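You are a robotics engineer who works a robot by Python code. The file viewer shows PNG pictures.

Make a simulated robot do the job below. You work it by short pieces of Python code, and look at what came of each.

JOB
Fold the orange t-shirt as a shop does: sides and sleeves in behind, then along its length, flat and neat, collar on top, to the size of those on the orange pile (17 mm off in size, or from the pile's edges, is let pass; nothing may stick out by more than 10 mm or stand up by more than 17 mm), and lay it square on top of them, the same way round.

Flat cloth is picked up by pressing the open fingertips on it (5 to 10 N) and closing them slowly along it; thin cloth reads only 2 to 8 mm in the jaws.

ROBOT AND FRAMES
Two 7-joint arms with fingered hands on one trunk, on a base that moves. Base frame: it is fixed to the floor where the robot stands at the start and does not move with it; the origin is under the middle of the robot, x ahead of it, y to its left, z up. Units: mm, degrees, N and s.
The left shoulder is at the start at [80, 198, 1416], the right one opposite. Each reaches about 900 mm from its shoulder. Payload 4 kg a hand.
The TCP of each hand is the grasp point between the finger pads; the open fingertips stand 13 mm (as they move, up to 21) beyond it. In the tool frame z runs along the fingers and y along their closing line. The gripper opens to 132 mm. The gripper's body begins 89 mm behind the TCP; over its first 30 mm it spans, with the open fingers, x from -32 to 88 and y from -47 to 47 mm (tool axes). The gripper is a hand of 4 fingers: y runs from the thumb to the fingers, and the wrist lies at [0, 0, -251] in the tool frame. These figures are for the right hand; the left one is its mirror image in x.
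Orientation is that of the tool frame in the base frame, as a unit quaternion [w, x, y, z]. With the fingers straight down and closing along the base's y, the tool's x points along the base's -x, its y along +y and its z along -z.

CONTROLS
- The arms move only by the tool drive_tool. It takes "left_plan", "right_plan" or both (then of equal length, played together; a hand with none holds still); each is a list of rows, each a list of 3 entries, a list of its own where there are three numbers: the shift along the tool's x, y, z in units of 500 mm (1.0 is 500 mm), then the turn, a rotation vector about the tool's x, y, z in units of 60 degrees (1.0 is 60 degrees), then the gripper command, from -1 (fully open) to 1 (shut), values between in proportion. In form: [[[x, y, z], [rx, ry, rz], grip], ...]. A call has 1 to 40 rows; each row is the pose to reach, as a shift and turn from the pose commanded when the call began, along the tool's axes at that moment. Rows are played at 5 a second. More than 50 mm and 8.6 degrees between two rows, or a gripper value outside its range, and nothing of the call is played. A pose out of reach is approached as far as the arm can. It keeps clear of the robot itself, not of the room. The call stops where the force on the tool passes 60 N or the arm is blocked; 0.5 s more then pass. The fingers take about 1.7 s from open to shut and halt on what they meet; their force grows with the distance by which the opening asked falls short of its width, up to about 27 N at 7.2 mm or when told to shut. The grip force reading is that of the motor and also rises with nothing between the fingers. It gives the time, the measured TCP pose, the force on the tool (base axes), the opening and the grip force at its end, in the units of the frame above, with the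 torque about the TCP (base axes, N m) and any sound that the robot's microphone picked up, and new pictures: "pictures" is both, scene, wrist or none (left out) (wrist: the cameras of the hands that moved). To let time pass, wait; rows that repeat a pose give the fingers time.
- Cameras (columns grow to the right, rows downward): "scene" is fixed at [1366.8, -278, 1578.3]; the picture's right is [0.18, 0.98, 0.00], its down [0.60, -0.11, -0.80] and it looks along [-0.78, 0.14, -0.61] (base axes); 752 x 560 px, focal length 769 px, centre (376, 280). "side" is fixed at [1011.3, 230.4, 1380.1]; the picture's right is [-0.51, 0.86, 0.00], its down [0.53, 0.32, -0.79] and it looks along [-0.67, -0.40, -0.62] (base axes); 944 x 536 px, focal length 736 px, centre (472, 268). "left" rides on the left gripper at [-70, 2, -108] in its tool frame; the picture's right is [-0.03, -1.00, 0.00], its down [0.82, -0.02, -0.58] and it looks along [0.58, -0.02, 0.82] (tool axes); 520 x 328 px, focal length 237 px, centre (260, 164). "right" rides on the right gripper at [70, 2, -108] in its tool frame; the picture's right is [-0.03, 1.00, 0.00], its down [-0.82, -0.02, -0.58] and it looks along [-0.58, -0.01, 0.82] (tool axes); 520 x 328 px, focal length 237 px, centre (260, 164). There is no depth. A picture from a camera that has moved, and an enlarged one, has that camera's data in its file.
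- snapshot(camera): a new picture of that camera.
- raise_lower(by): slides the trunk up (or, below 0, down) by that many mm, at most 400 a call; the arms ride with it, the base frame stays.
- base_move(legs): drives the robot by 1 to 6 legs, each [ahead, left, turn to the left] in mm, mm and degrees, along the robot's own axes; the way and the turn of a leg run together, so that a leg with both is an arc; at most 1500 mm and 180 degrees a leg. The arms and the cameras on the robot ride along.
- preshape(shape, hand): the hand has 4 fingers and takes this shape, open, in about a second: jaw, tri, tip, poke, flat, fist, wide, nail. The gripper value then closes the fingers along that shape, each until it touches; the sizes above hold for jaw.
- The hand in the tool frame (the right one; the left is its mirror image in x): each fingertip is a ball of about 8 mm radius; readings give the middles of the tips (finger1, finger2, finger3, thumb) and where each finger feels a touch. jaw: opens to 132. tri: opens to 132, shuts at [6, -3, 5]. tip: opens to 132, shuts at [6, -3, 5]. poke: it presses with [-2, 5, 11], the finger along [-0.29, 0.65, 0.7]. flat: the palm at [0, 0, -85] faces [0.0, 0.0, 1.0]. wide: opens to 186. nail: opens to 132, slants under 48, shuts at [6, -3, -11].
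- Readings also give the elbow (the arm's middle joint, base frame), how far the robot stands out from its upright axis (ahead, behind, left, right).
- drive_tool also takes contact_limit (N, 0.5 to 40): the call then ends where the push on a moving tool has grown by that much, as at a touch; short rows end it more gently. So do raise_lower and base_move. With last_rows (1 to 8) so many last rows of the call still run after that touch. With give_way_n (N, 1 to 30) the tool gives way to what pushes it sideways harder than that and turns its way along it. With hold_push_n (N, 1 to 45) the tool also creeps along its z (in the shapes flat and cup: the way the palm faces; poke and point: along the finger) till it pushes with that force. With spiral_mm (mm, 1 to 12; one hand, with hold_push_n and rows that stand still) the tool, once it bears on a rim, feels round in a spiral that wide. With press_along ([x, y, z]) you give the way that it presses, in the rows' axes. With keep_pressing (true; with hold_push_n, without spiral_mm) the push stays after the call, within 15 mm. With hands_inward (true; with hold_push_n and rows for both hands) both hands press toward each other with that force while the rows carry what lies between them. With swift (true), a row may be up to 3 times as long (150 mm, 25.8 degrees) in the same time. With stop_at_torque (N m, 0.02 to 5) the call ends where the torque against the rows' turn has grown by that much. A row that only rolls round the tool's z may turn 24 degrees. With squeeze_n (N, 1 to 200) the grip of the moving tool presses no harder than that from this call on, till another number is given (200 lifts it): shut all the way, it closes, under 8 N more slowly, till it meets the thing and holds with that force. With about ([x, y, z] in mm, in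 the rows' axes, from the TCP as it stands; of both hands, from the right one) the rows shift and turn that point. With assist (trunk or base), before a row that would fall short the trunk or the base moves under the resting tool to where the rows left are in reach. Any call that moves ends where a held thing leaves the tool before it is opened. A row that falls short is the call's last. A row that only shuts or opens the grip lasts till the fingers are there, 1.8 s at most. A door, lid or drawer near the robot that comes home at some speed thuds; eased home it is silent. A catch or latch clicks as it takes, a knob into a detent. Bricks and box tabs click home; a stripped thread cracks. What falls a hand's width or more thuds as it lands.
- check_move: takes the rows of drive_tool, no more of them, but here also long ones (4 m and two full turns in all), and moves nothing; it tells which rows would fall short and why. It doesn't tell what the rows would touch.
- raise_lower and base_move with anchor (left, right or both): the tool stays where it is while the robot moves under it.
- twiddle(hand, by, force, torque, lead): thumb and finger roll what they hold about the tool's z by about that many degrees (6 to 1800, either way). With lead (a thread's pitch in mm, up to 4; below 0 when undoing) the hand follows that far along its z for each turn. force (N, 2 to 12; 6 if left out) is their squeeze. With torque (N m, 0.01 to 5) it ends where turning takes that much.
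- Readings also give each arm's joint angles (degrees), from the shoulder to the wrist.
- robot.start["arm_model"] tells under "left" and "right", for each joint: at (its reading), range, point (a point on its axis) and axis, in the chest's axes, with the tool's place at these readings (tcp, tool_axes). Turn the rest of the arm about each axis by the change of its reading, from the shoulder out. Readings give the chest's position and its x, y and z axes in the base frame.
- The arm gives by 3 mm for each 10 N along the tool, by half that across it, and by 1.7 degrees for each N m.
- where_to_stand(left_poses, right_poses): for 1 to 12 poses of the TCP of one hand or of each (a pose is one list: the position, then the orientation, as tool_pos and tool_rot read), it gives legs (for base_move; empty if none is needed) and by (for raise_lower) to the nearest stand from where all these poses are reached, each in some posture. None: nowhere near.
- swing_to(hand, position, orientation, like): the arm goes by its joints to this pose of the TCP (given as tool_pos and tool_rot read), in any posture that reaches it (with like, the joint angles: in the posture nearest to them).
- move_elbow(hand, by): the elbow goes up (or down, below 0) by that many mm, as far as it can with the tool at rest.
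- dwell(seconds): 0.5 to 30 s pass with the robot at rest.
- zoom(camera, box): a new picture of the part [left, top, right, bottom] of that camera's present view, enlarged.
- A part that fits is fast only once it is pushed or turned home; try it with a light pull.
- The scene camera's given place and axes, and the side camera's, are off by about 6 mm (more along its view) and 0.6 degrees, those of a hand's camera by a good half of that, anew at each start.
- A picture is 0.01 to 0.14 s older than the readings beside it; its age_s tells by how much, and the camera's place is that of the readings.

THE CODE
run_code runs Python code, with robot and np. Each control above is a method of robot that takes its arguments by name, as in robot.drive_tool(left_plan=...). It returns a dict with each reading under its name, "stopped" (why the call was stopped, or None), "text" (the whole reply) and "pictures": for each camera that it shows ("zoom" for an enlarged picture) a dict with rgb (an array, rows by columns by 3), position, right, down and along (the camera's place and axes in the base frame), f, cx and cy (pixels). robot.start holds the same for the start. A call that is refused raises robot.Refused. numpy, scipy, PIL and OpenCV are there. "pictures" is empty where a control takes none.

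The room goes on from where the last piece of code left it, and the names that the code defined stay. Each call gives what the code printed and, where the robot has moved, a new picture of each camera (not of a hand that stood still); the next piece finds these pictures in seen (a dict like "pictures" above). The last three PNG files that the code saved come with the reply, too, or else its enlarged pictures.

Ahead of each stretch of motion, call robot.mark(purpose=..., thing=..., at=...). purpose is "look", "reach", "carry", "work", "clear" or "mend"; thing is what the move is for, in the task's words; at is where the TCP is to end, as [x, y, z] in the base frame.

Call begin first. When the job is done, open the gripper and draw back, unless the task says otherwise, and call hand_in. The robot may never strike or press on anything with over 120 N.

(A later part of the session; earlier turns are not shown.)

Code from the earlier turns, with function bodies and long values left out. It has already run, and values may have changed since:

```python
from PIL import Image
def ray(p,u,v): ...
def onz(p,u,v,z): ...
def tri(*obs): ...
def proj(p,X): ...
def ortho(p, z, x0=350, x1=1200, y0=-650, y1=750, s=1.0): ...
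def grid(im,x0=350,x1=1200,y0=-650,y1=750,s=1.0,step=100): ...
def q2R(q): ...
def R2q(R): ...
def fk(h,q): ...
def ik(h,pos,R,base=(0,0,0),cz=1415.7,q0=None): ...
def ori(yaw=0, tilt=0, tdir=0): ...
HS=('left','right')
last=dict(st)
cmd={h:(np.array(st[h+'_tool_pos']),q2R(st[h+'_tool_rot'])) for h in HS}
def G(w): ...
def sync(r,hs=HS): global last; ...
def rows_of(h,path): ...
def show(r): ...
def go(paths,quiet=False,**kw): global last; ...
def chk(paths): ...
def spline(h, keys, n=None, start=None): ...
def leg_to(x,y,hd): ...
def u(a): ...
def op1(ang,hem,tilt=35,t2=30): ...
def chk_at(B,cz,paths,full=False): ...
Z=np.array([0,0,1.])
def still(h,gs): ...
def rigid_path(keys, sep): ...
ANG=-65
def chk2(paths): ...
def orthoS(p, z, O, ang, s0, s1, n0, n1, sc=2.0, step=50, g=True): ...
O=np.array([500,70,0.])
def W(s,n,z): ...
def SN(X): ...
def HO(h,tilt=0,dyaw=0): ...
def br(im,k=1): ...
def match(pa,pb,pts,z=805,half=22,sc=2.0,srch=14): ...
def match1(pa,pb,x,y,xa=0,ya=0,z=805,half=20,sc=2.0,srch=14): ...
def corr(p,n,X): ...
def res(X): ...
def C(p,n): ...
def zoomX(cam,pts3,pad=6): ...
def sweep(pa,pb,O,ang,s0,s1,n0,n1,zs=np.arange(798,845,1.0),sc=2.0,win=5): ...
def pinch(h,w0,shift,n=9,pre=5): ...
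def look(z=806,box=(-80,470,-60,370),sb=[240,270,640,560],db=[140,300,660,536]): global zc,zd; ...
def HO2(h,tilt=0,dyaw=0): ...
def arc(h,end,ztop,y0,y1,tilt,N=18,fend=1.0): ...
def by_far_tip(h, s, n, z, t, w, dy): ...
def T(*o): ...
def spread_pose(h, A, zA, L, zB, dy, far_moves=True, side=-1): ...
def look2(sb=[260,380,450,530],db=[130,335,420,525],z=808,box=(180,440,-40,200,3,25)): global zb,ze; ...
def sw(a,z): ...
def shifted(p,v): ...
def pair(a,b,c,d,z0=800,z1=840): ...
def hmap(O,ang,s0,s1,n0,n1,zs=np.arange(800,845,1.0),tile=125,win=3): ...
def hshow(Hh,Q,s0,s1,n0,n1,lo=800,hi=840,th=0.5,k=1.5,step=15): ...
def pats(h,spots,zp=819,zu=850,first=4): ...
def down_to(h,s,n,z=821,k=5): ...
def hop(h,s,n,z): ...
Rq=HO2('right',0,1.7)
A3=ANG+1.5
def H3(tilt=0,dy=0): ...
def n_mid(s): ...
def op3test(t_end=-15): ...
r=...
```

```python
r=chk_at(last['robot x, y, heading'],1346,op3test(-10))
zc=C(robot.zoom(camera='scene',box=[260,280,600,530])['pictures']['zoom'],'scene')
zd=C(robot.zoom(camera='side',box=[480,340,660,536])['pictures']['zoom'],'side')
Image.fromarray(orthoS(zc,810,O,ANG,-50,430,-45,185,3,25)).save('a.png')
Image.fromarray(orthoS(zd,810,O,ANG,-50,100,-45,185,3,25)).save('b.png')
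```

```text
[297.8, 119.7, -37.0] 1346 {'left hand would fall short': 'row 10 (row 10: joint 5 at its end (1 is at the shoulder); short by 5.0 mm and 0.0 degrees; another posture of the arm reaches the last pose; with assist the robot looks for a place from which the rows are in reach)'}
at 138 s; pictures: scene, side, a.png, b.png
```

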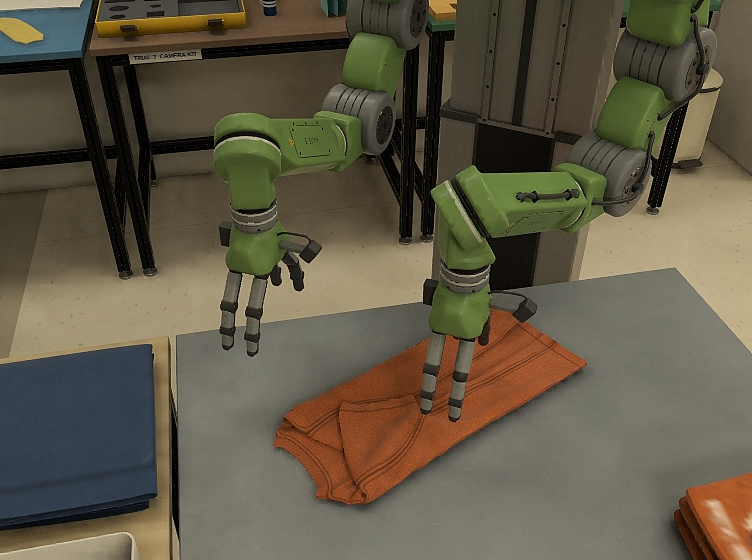

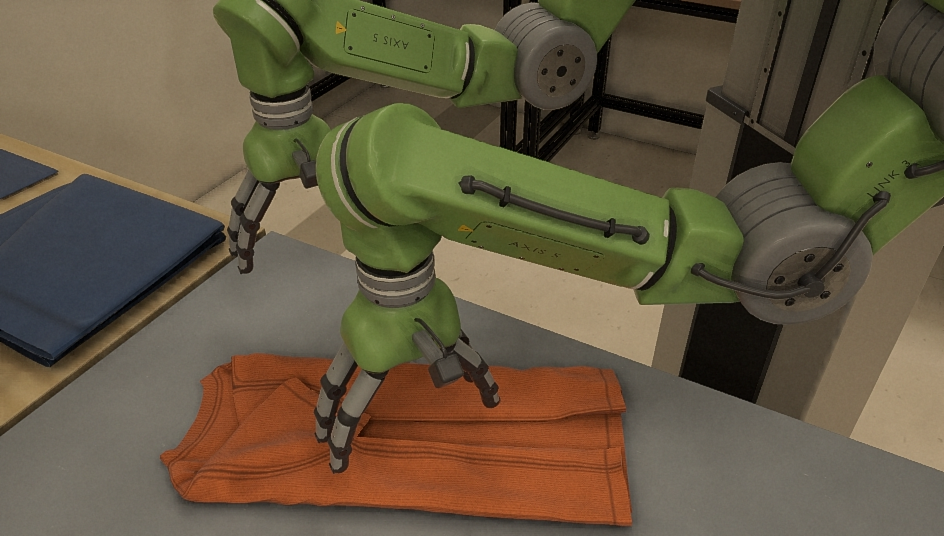

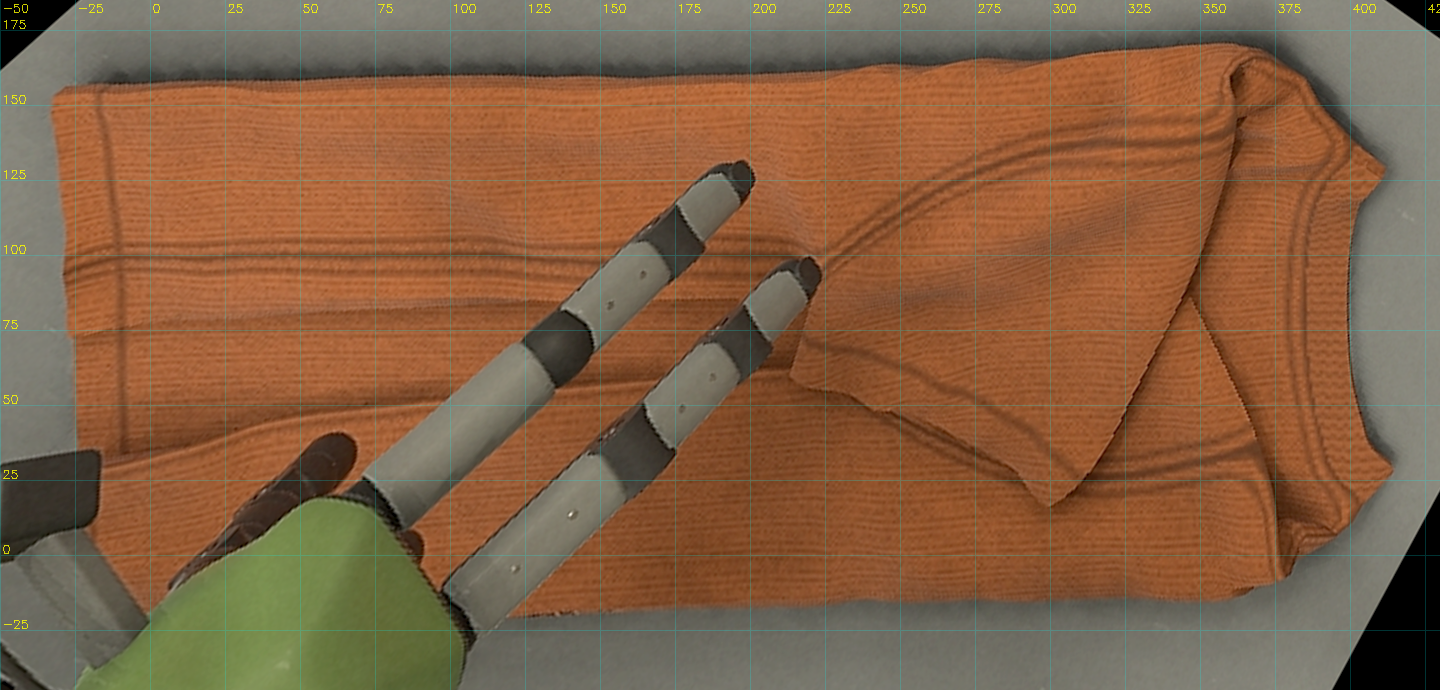

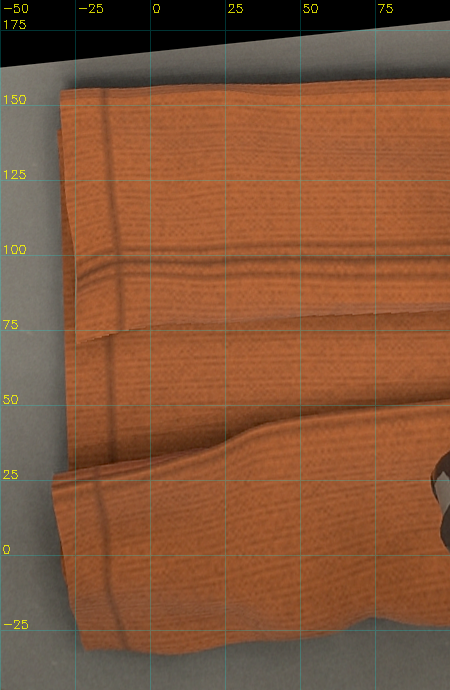

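```python
A3=ANG+2
def n_mid(s): return 63.5+0.04*s
gl=np.array([-10.5,128.]);gr=np.array([-7,0.])
pl=spline('left',[(10,W(50,125,880),ori(40),G(60)),(18,W(*gl,858),H3(3),G(40))])
pr=spline('right',[(10,W(130,-55,890),ori(-38),G(60)),(18,W(*gr,858),H3(3),G(40))])
if chk2({'left':pl,'right':pr}):
    robot.mark(purpose='reach',thing='orange t-shirt, hem corners',at=W(*gr,816).round(0).tolist())
    r=go({'left':pl,'right':pr},pictures='both');P10=r['pictures']
    Image.fromarray(np.hstack([orthoS(C(P10[h],h),808,O,ANG,-80,80,-50,180,3,25) for h in HS])).save('a.png')
```

```text
ok
t 142.6 stopped None base [297.8, 119.7, -37.0] chest z 1342.4
  left [611.6, 133.8, 857.9] [0.007, -0.233, 0.972, -0.028] F [1.4, 1.6, 0.5] open 40.0 gf 0.1 q [2.9, -54.4, 37.6, 120.2, 137.7, 125.2, -72.6] el [352.0, 317.0, 1074.0]
  right [497.5, 76.0, 857.5] [0.006, -0.232, 0.972, -0.027] F [-1.9, -2.4, 1.0] open 39.6 gf 0.1 q [-71.1, -35.8, 58.5, 82.1, 127.7, 133.1, 47.5] el [239.0, -83.0, 1065.0]
at 143 s; pictures: scene, right, left, side, a.png
```

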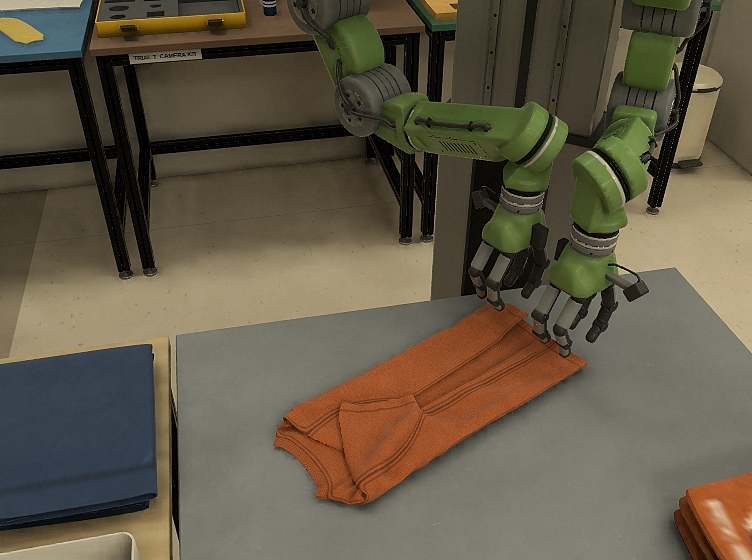

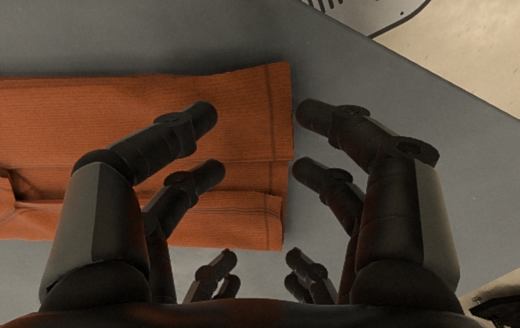

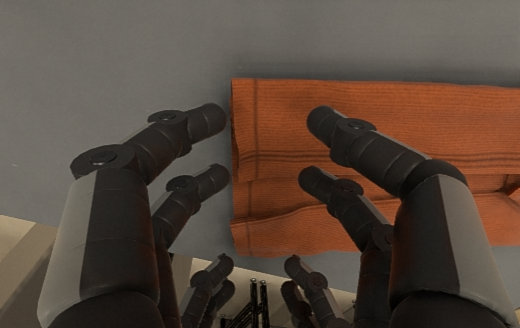

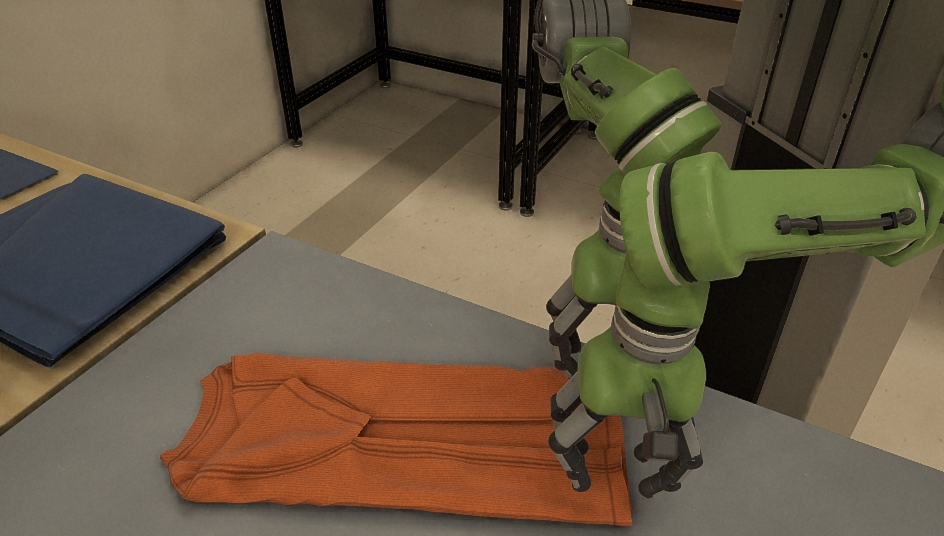

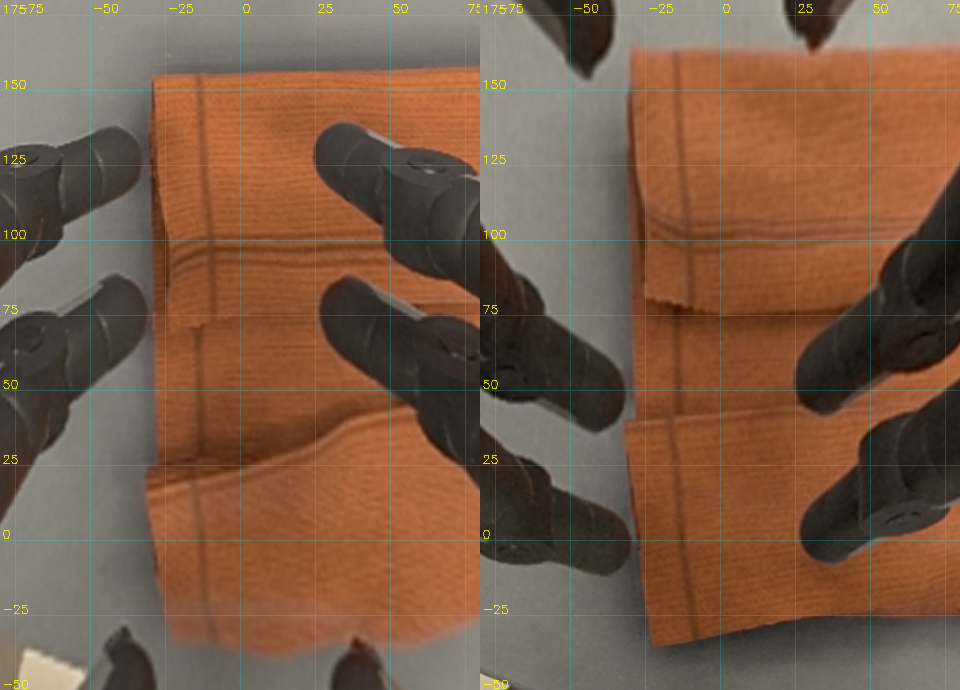

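```python
gl=np.array([-12,128.]);gr=np.array([-10,0.])
r=go({'left':spline('left',[(3,W(*gl,820),H3(3),G(40))]),'right':spline('right',[(3,W(*gr,820),H3(3),G(40))])},pictures='none',quiet=True)
robot.mark(purpose='work',thing='orange t-shirt, pinch the hem corners',at=W(2,0,814).round(0).tolist())
r=go({h:pinch(h,40,11*u(A3),n=9,pre=6) for h in HS},hold_push_n=7,pictures='both')
print(SN(r['left_tool_pos']),SN(r['right_tool_pos']))
za=robot.zoom(camera='left',box=[180,60,360,200])['pictures']['zoom'];zb_=robot.zoom(camera='right',box=[160,60,340,200])['pictures']['zoom']
zd=robot.zoom(camera='side',box=[510,400,680,536])['pictures']['zoom']
Image.fromarray(br(za['rgb'],2)).save('a.png');Image.fromarray(br(zb_['rgb'],2)).save('b.png');Image.fromarray(br(zd['rgb'])).save('c.png')
```

```text
t 147.1 stopped None base [297.8, 119.7, -37.0] chest z 1342.4
  left [615.5, 125.0, 813.9] [0.005, -0.234, 0.972, -0.028] F [-1.0, 3.2, 7.9] open 12.4 gf 27.1 q [1.4, -49.0, 31.3, 115.0, 143.0, 116.0, -65.9] el [360.0, 316.0, 1061.0]
  right [501.4, 69.9, 813.6] [0.009, -0.232, 0.972, -0.026] F [-2.3, 0.4, 7.5] open 13.9 gf 27.3 q [-69.6, -32.1, 49.9, 81.4, 134.1, 123.2, 52.6] el [236.0, -85.0, 1051.0]
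[ -1.  127.9 813.9] [7.000e-01 1.200e+00 8.136e+02]
at 147 s; pictures: scene, right, left, side, a.png, b.png, c.png
```

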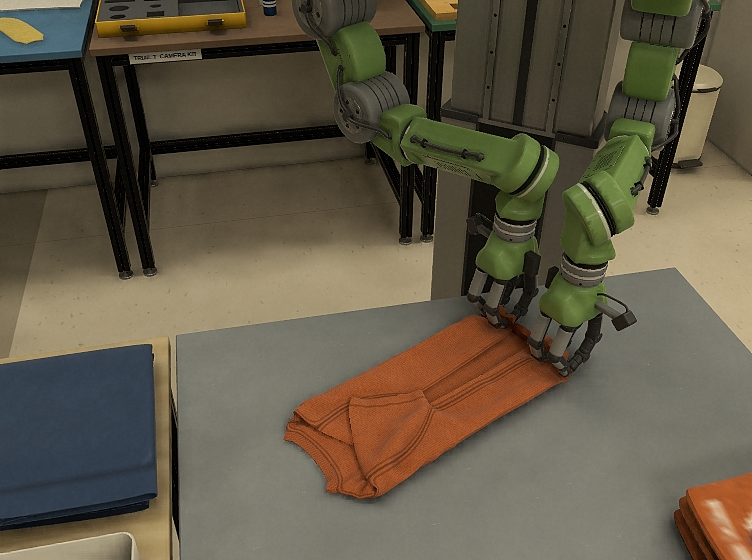

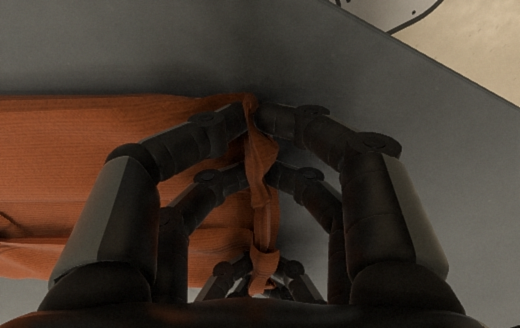

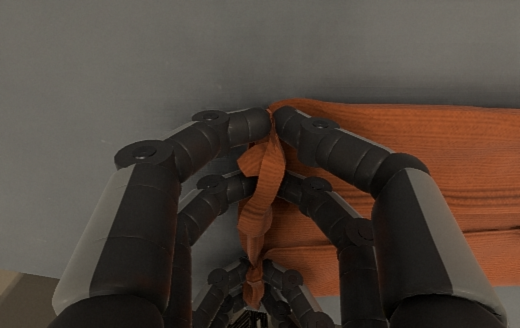

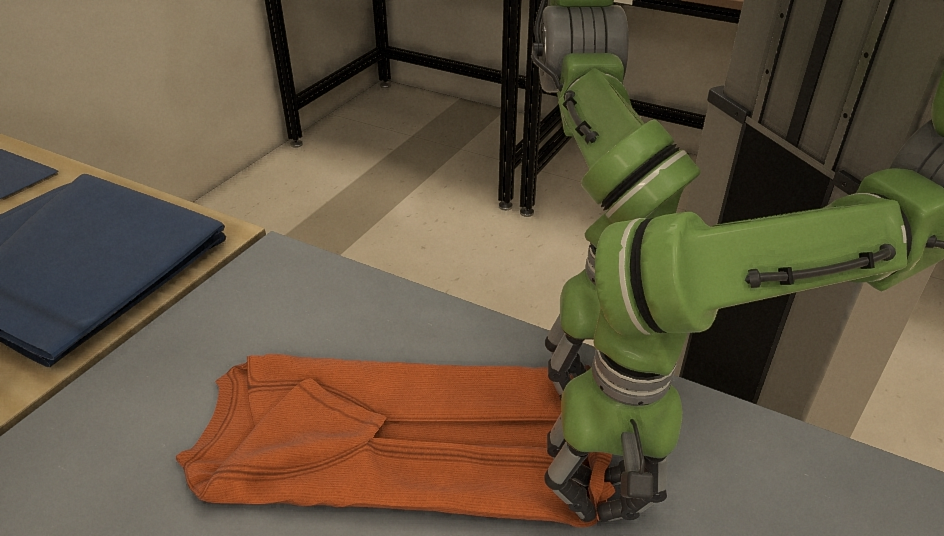

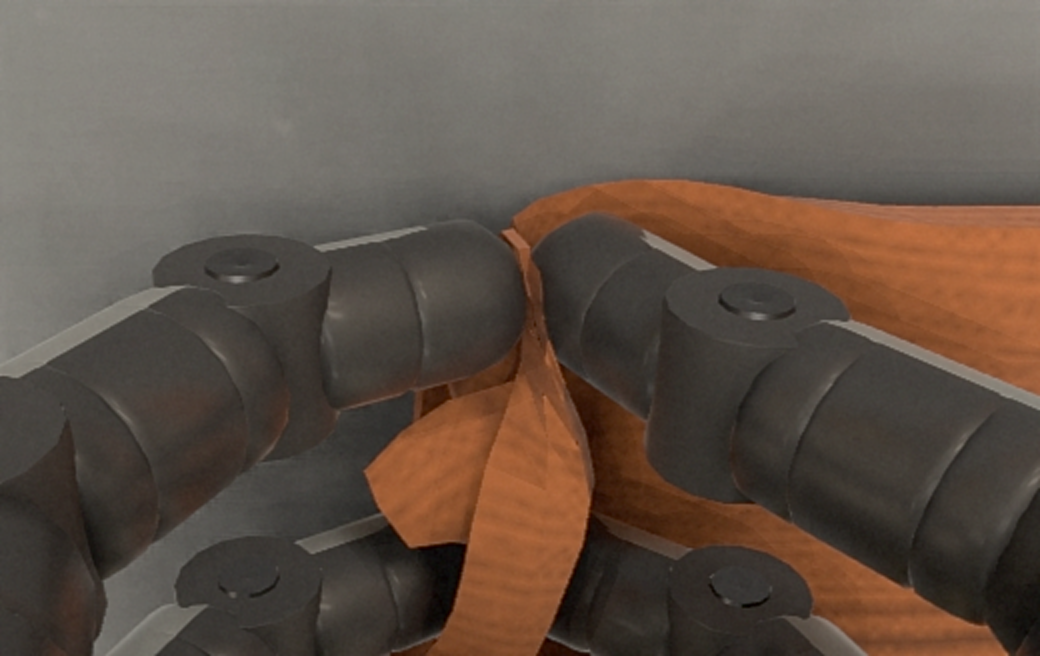

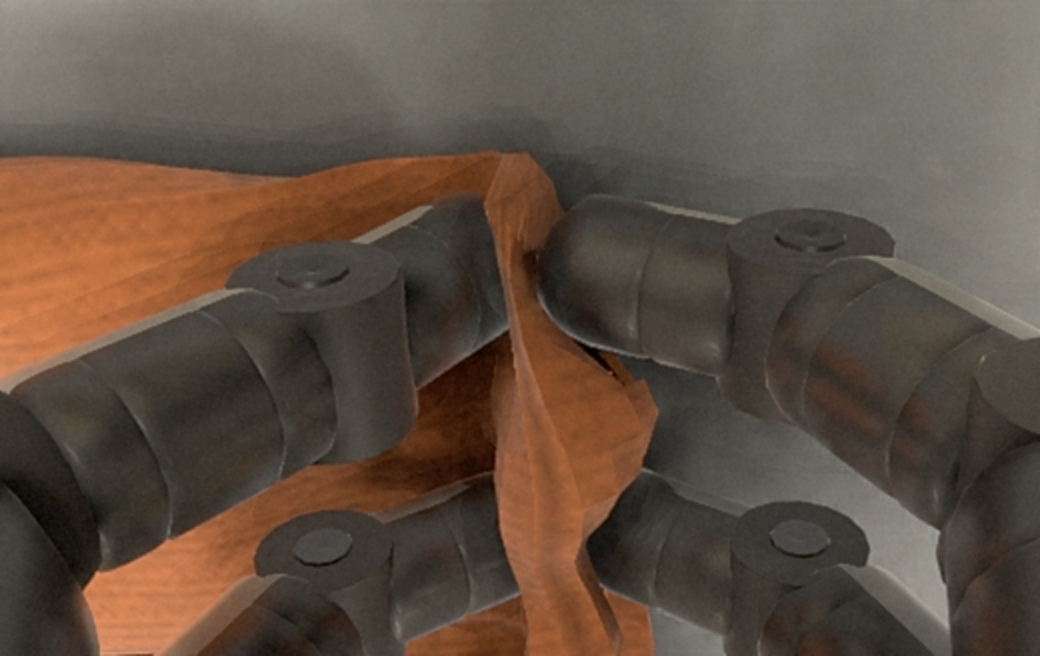

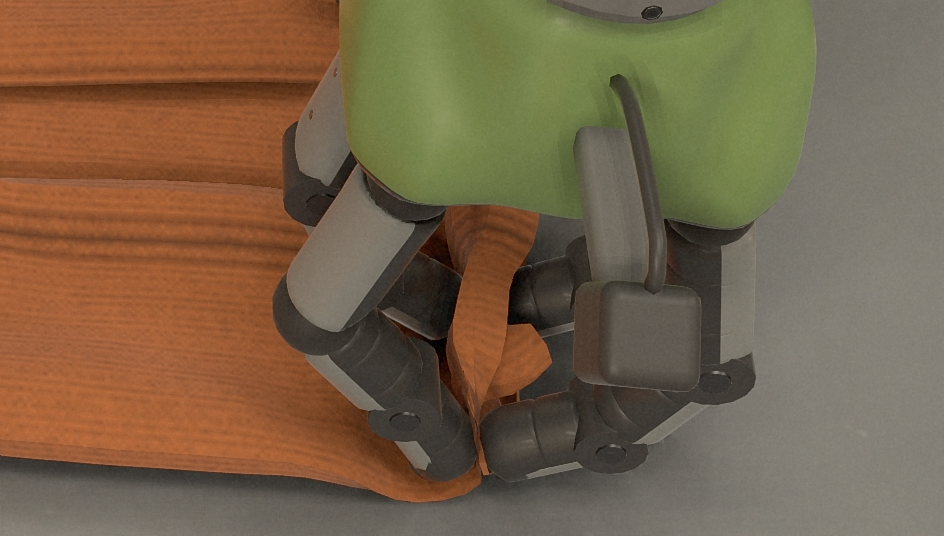

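```python
zc=C(robot.zoom(camera='scene',box=[260,280,600,530])['pictures']['zoom'],'scene')
zd=C(robot.zoom(camera='side',box=[150,335,600,536])['pictures']['zoom'],'side')
Image.fromarray(orthoS(zc,808,O,ANG,-50,430,-45,185,3,25)).save('a.png')
Image.fromarray(orthoS(zd,808,O,ANG,-50,430,-45,185,3,25)).save('b.png')
```

```text
at 147 s; pictures: a.png, b.png
```

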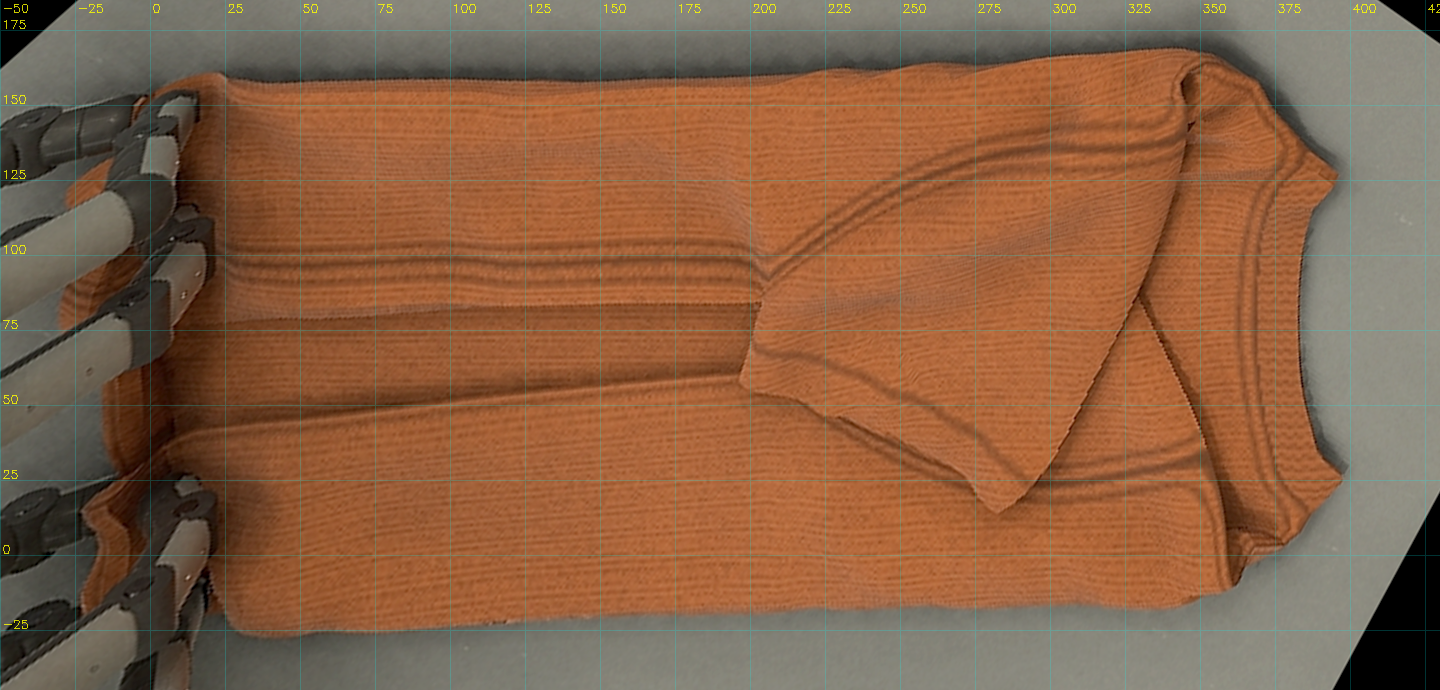

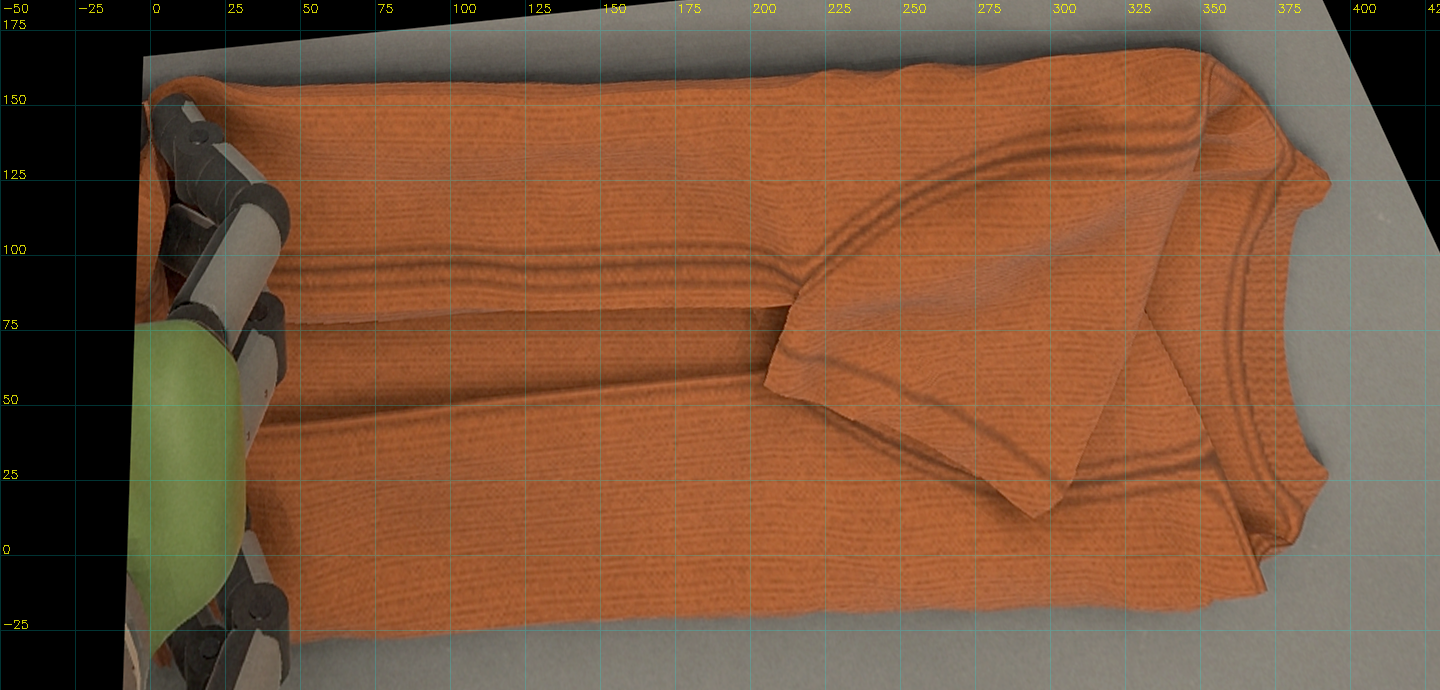

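```python
def arc3(h,s_end,dn,z_end,ztop,t0,t1,N=26,fend=1.0):
    a=SN(cmd[h][0]);out=[]
    for i in range(1,N+1):
        x=i/N;f=(0.55*x+0.45*(3*x*x-2*x**3))*fend;ph=np.pi*f
        c=0.65*(1-np.cos(ph))/2+0.35*f
        out.append((W(a[0]+(s_end-a[0])*c,a[1]+dn*c,a[2]+(z_end-a[2])*c+(ztop-(a[2]+z_end)/2)*np.sin(ph)),H3(t0+(t1-t0)*min(1,max(0,(f-0.45)/0.45))),1.0))
    return out
paths={h:arc3(h,314,11.5,836,958,3,-14,fend=0.98) for h in HS}
print([SN(p[0]).tolist() for p in paths['left'][::3]],SN(paths['left'][-1][0]))
if chk2(paths):
    robot.mark(purpose='work',thing='orange t-shirt, fold along its length',at=paths['right'][-1][0].round(0).tolist())
    r=go(paths,pictures='both');sync(r);print(SN(cmd['left'][0]),SN(cmd['right'][0]))
    look2(sb=[260,330,520,530],db=[150,320,520,536],z=815,box=(130,420,-45,190,2.6,25))
```

```text
[[1.8, 128.0, 823.5], [17.4, 128.6, 860.7], [48.0, 129.7, 903.4], [94.6, 131.4, 939.7], [152.2, 133.5, 957.6], [210.3, 135.6, 951.3], [258.5, 137.4, 924.3], [291.0, 138.6, 887.6], [308.4, 139.2, 853.4]] [311.6 139.3 844.2]
ok
t 153.5 stopped None base [297.8, 119.7, -37.0] chest z 1349.8
  left [759.0, -154.4, 840.3] [-0.028, -0.232, 0.965, 0.12] F [-0.2, 1.0, 0.8] open 12.1 gf 26.6 q [-18.2, 28.4, 22.2, 39.2, 130.6, 130.4, -55.4] el [610.0, 42.0, 1123.0]
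  right [643.6, -208.7, 840.6] [-0.031, -0.232, 0.965, 0.117] F [-2.1, -1.0, 1.2] open 12.8 gf 27.3 q [-14.5, 3.0, 45.5, 46.0, 140.2, 132.8, -6.8] el [386.0, -143.0, 1098.0]
[312.8 139.9 840.3] [313.3  12.4 840.6]
at 154 s; pictures: scene, right, left, side, b.png, c.png, a.png
```

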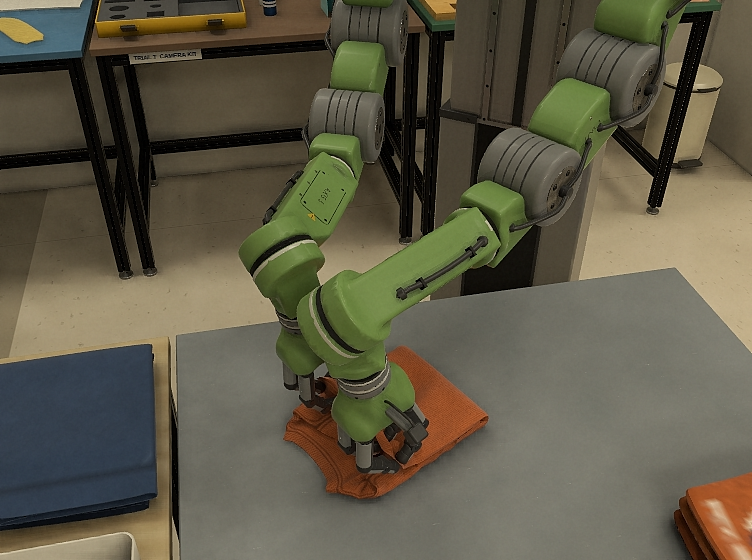

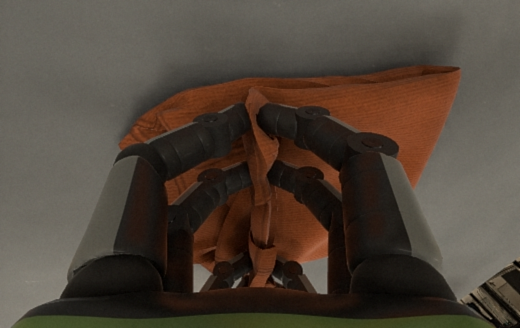

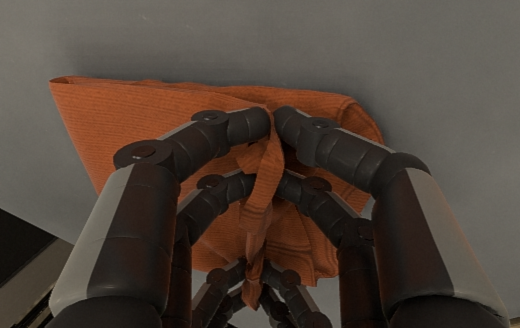

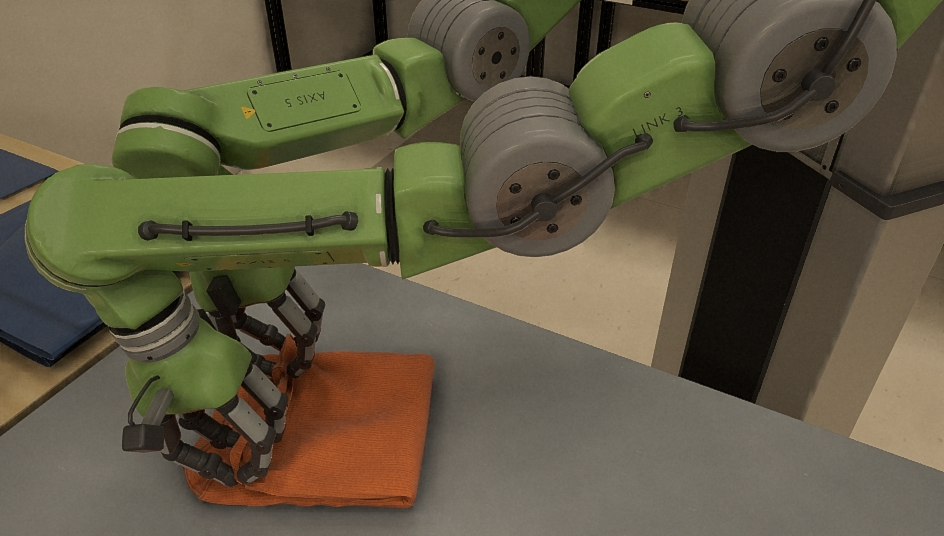

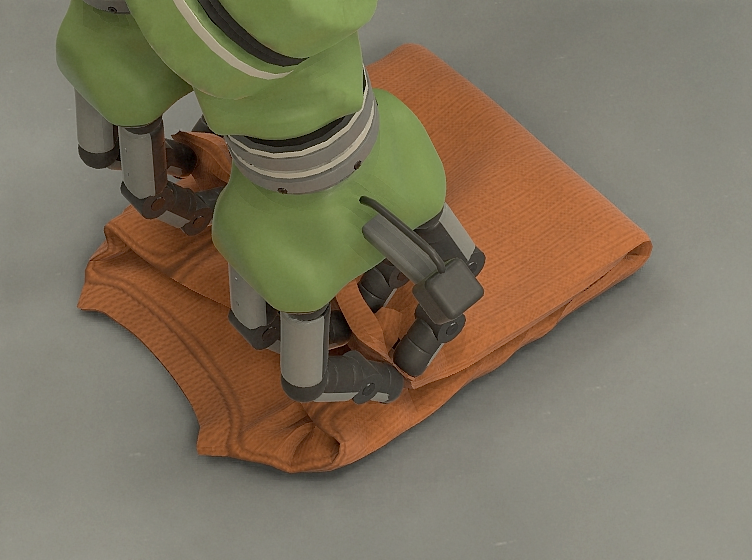

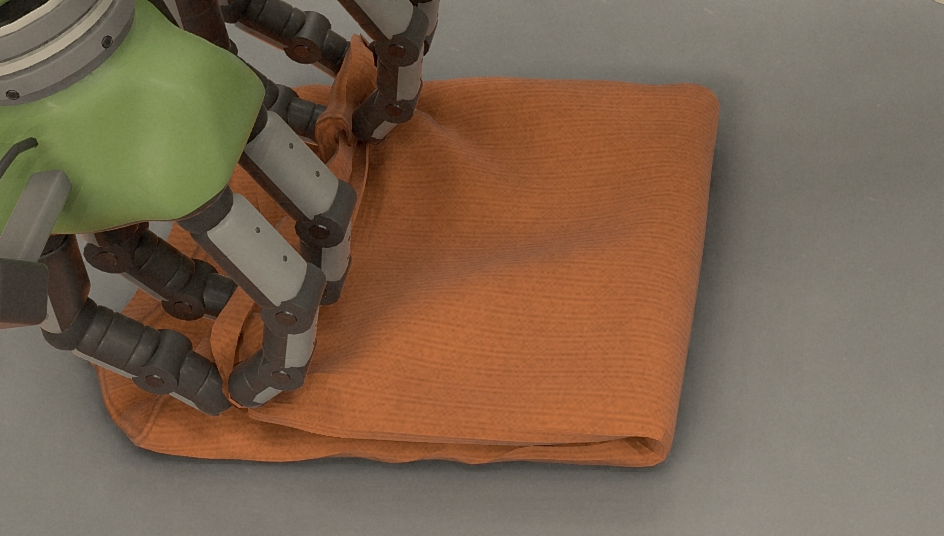

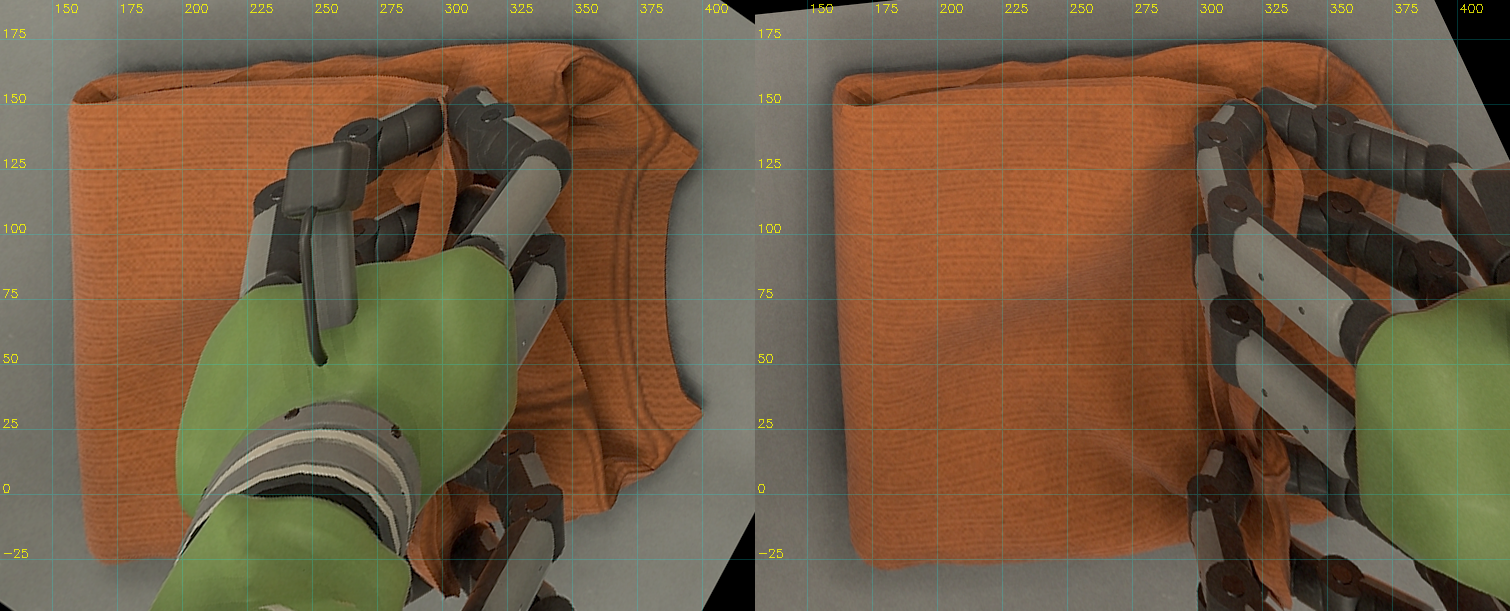

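```python
def by_tip3(s,n,z,t,w,which=-1):
    # pose whose trailing (which=-1, hem side) or leading (+1) tip pair is at s,n,z
    d=u(A3);c,sn=np.cos(np.radians(t)),np.sin(np.radians(t))
    return (W(s,n,z)-which*(w/2+8)*(c*d+sn*Z)-5*(sn*d-c*Z),H3(t),G(w))
paths={}
for h,n in (('left',140.3),('right',13)):
    paths[h]=[(W(318,n,838),H3(-14),1.0),(W(322,n,835),H3(-13),1.0),(W(322,n,835),H3(-11),G(18)),(W(322,n,838),H3(-7),G(30)),(W(321,n,845),H3(-3),G(40)),(W(318,n,858),H3(0),G(46)),(W(312,n,872),H3(3),G(50))]
if chk2(paths):
    robot.mark(purpose='clear',thing='orange t-shirt, hem corners',at=paths['right'][-1][0].round(0).tolist())
    r=go(paths,pictures='both');P11=r['pictures']
    zb=C(robot.zoom(camera='scene',box=[270,360,450,510])['pictures']['zoom'],'scene');ze=C(robot.zoom(camera='side',box=[160,330,450,520])['pictures']['zoom'],'side')
    zl=C(robot.zoom(camera='left',box=[170,40,370,260])['pictures']['zoom'],'left');zr=C(robot.zoom(camera='right',box=[160,40,360,260])['pictures']['zoom'],'right')
    Image.fromarray(br(ze['rgb'])).save('a.png');Image.fromarray(br(zl['rgb'],2)).save('b.png');Image.fromarray(br(zr['rgb'],2)).save('c.png')
```

```text
ok
t 155.6 stopped None base [297.8, 119.7, -37.0] chest z 1349.8
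  left [759.2, -153.7, 872.5] [0.005, -0.233, 0.972, -0.023] F [-1.1, 0.9, 1.6] open 49.0 gf 0.1 q [-16.7, 7.8, 33.5, 63.7, 134.8, 127.9, -55.0] el [572.0, 104.0, 1081.0]
  right [644.1, -207.1, 871.6] [0.005, -0.233, 0.972, -0.022] F [-0.5, -1.0, -0.8] open 48.4 gf 0.0 q [-21.1, -10.6, 52.5, 62.3, 132.2, 128.1, 1.0] el [343.0, -112.0, 1084.0]
at 156 s; pictures: scene, right, left, side, a.png, b.png, c.png
```

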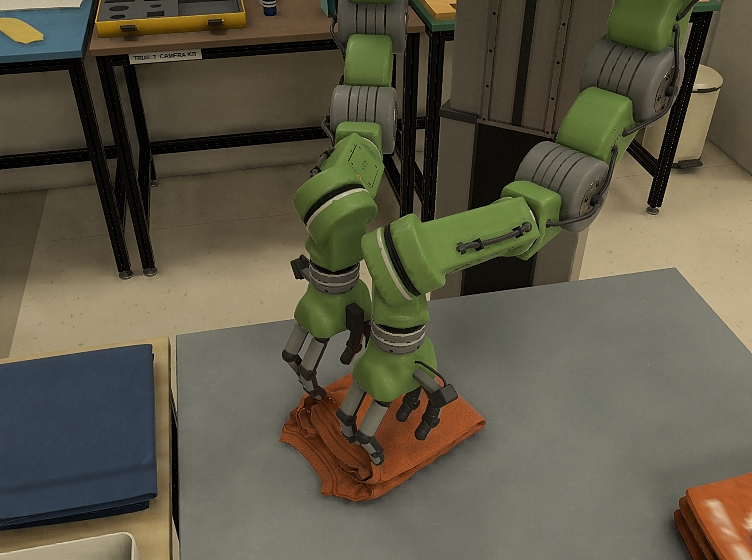

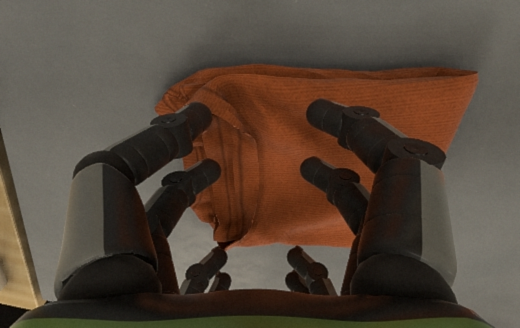

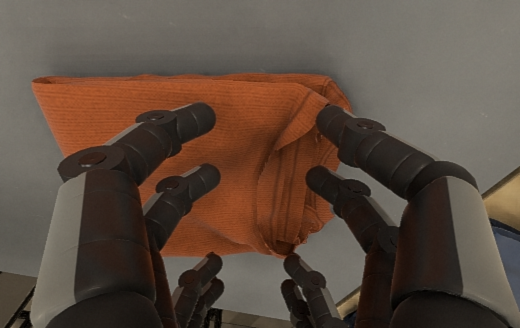

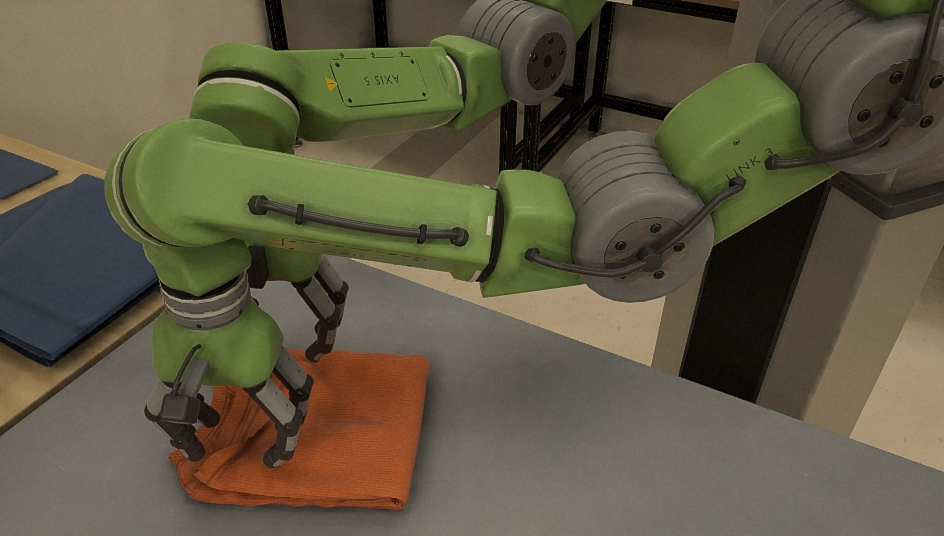

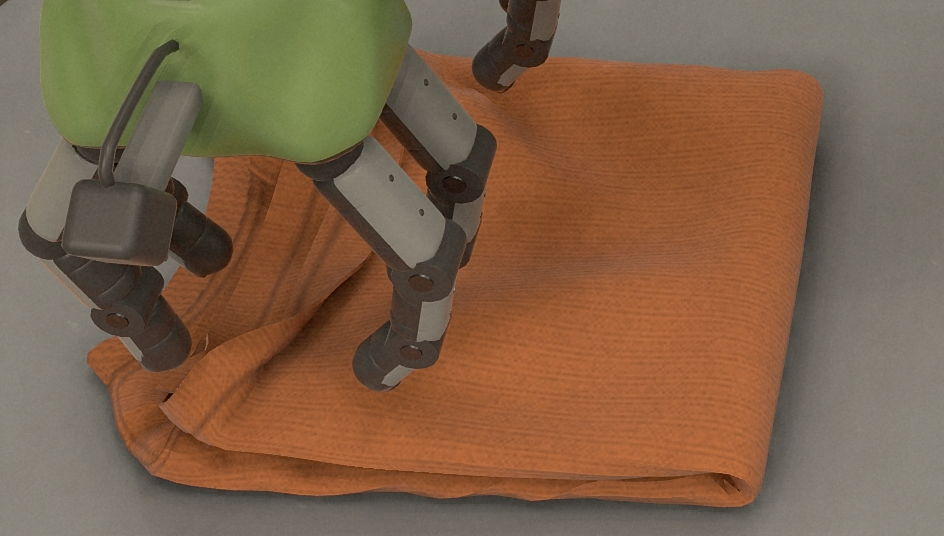

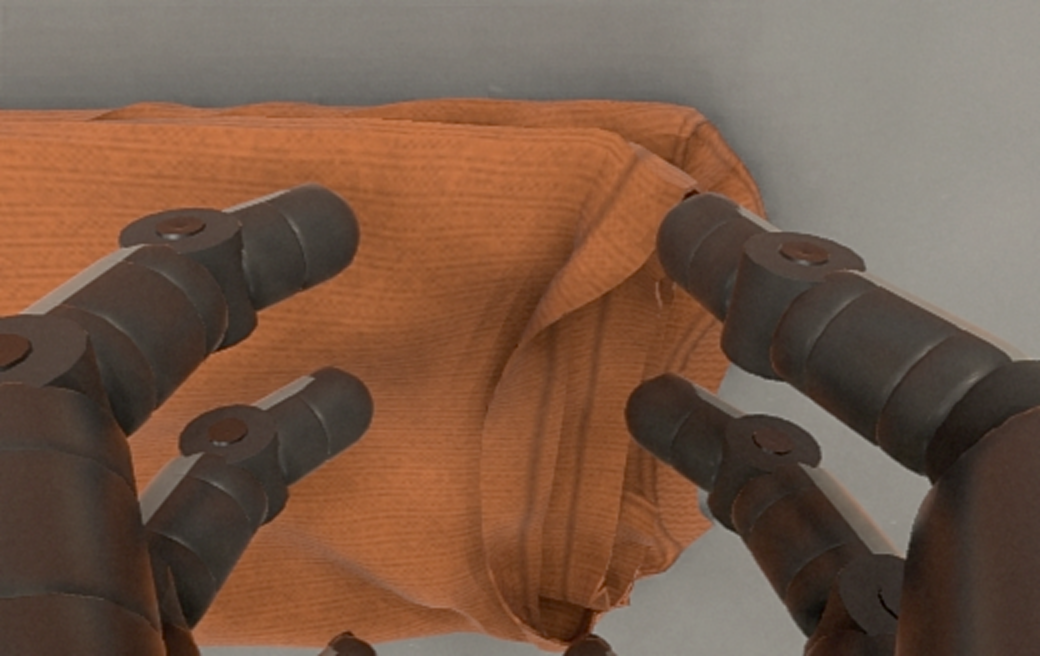

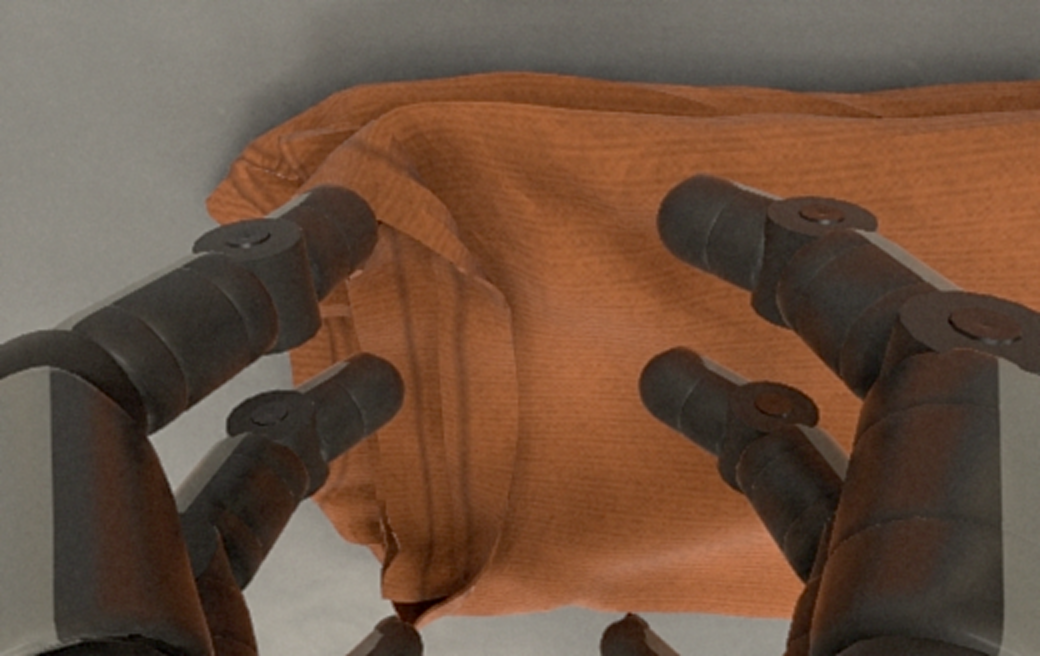

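```python
for z in (828,838):
    print(z,'L',[SN(onz(zl,a/2,b/2,z))[:2].tolist() for a,b in ((695,188),(610,295),(530,338),(485,420),(483,520),(510,605),(550,450),(625,450))])
    print(z,'R',[SN(onz(zr,a/2,b/2,z))[:2].tolist() for a,b in ((380,222),(440,255),(505,297),(518,430),(490,555),(445,430),(380,470))])
Image.fromarray(br(zb['rgb'])).save('a.png')
Image.fromarray(np.hstack([orthoS(p,828,O,ANG,240,410,-40,190,3,25) for p in (zl,zr)])).save('b.png')
```

```text
828 L [[358.3, 154.8], [343.5, 127.1], [325.1, 114.0], [315.3, 87.1], [317.0, 47.8], [328.6, 6.3], [334.4, 76.6], [356.0, 77.1]]
828 R [[347.4, 12.5], [333.4, 20.7], [317.5, 31.8], [313.7, 75.8], [322.5, 131.1], [335.0, 76.9], [355.8, 94.0]]
838 L [[354.5, 158.5], [340.8, 132.6], [323.6, 120.4], [314.4, 95.2], [316.0, 58.5], [326.8, 19.8], [332.3, 85.4], [352.4, 85.9]]
838 R [[344.8, 8.0], [331.7, 15.7], [316.8, 26.1], [313.3, 67.2], [321.5, 119.0], [333.2, 68.3], [352.7, 84.3]]
at 156 s; pictures: a.png, b.png
```

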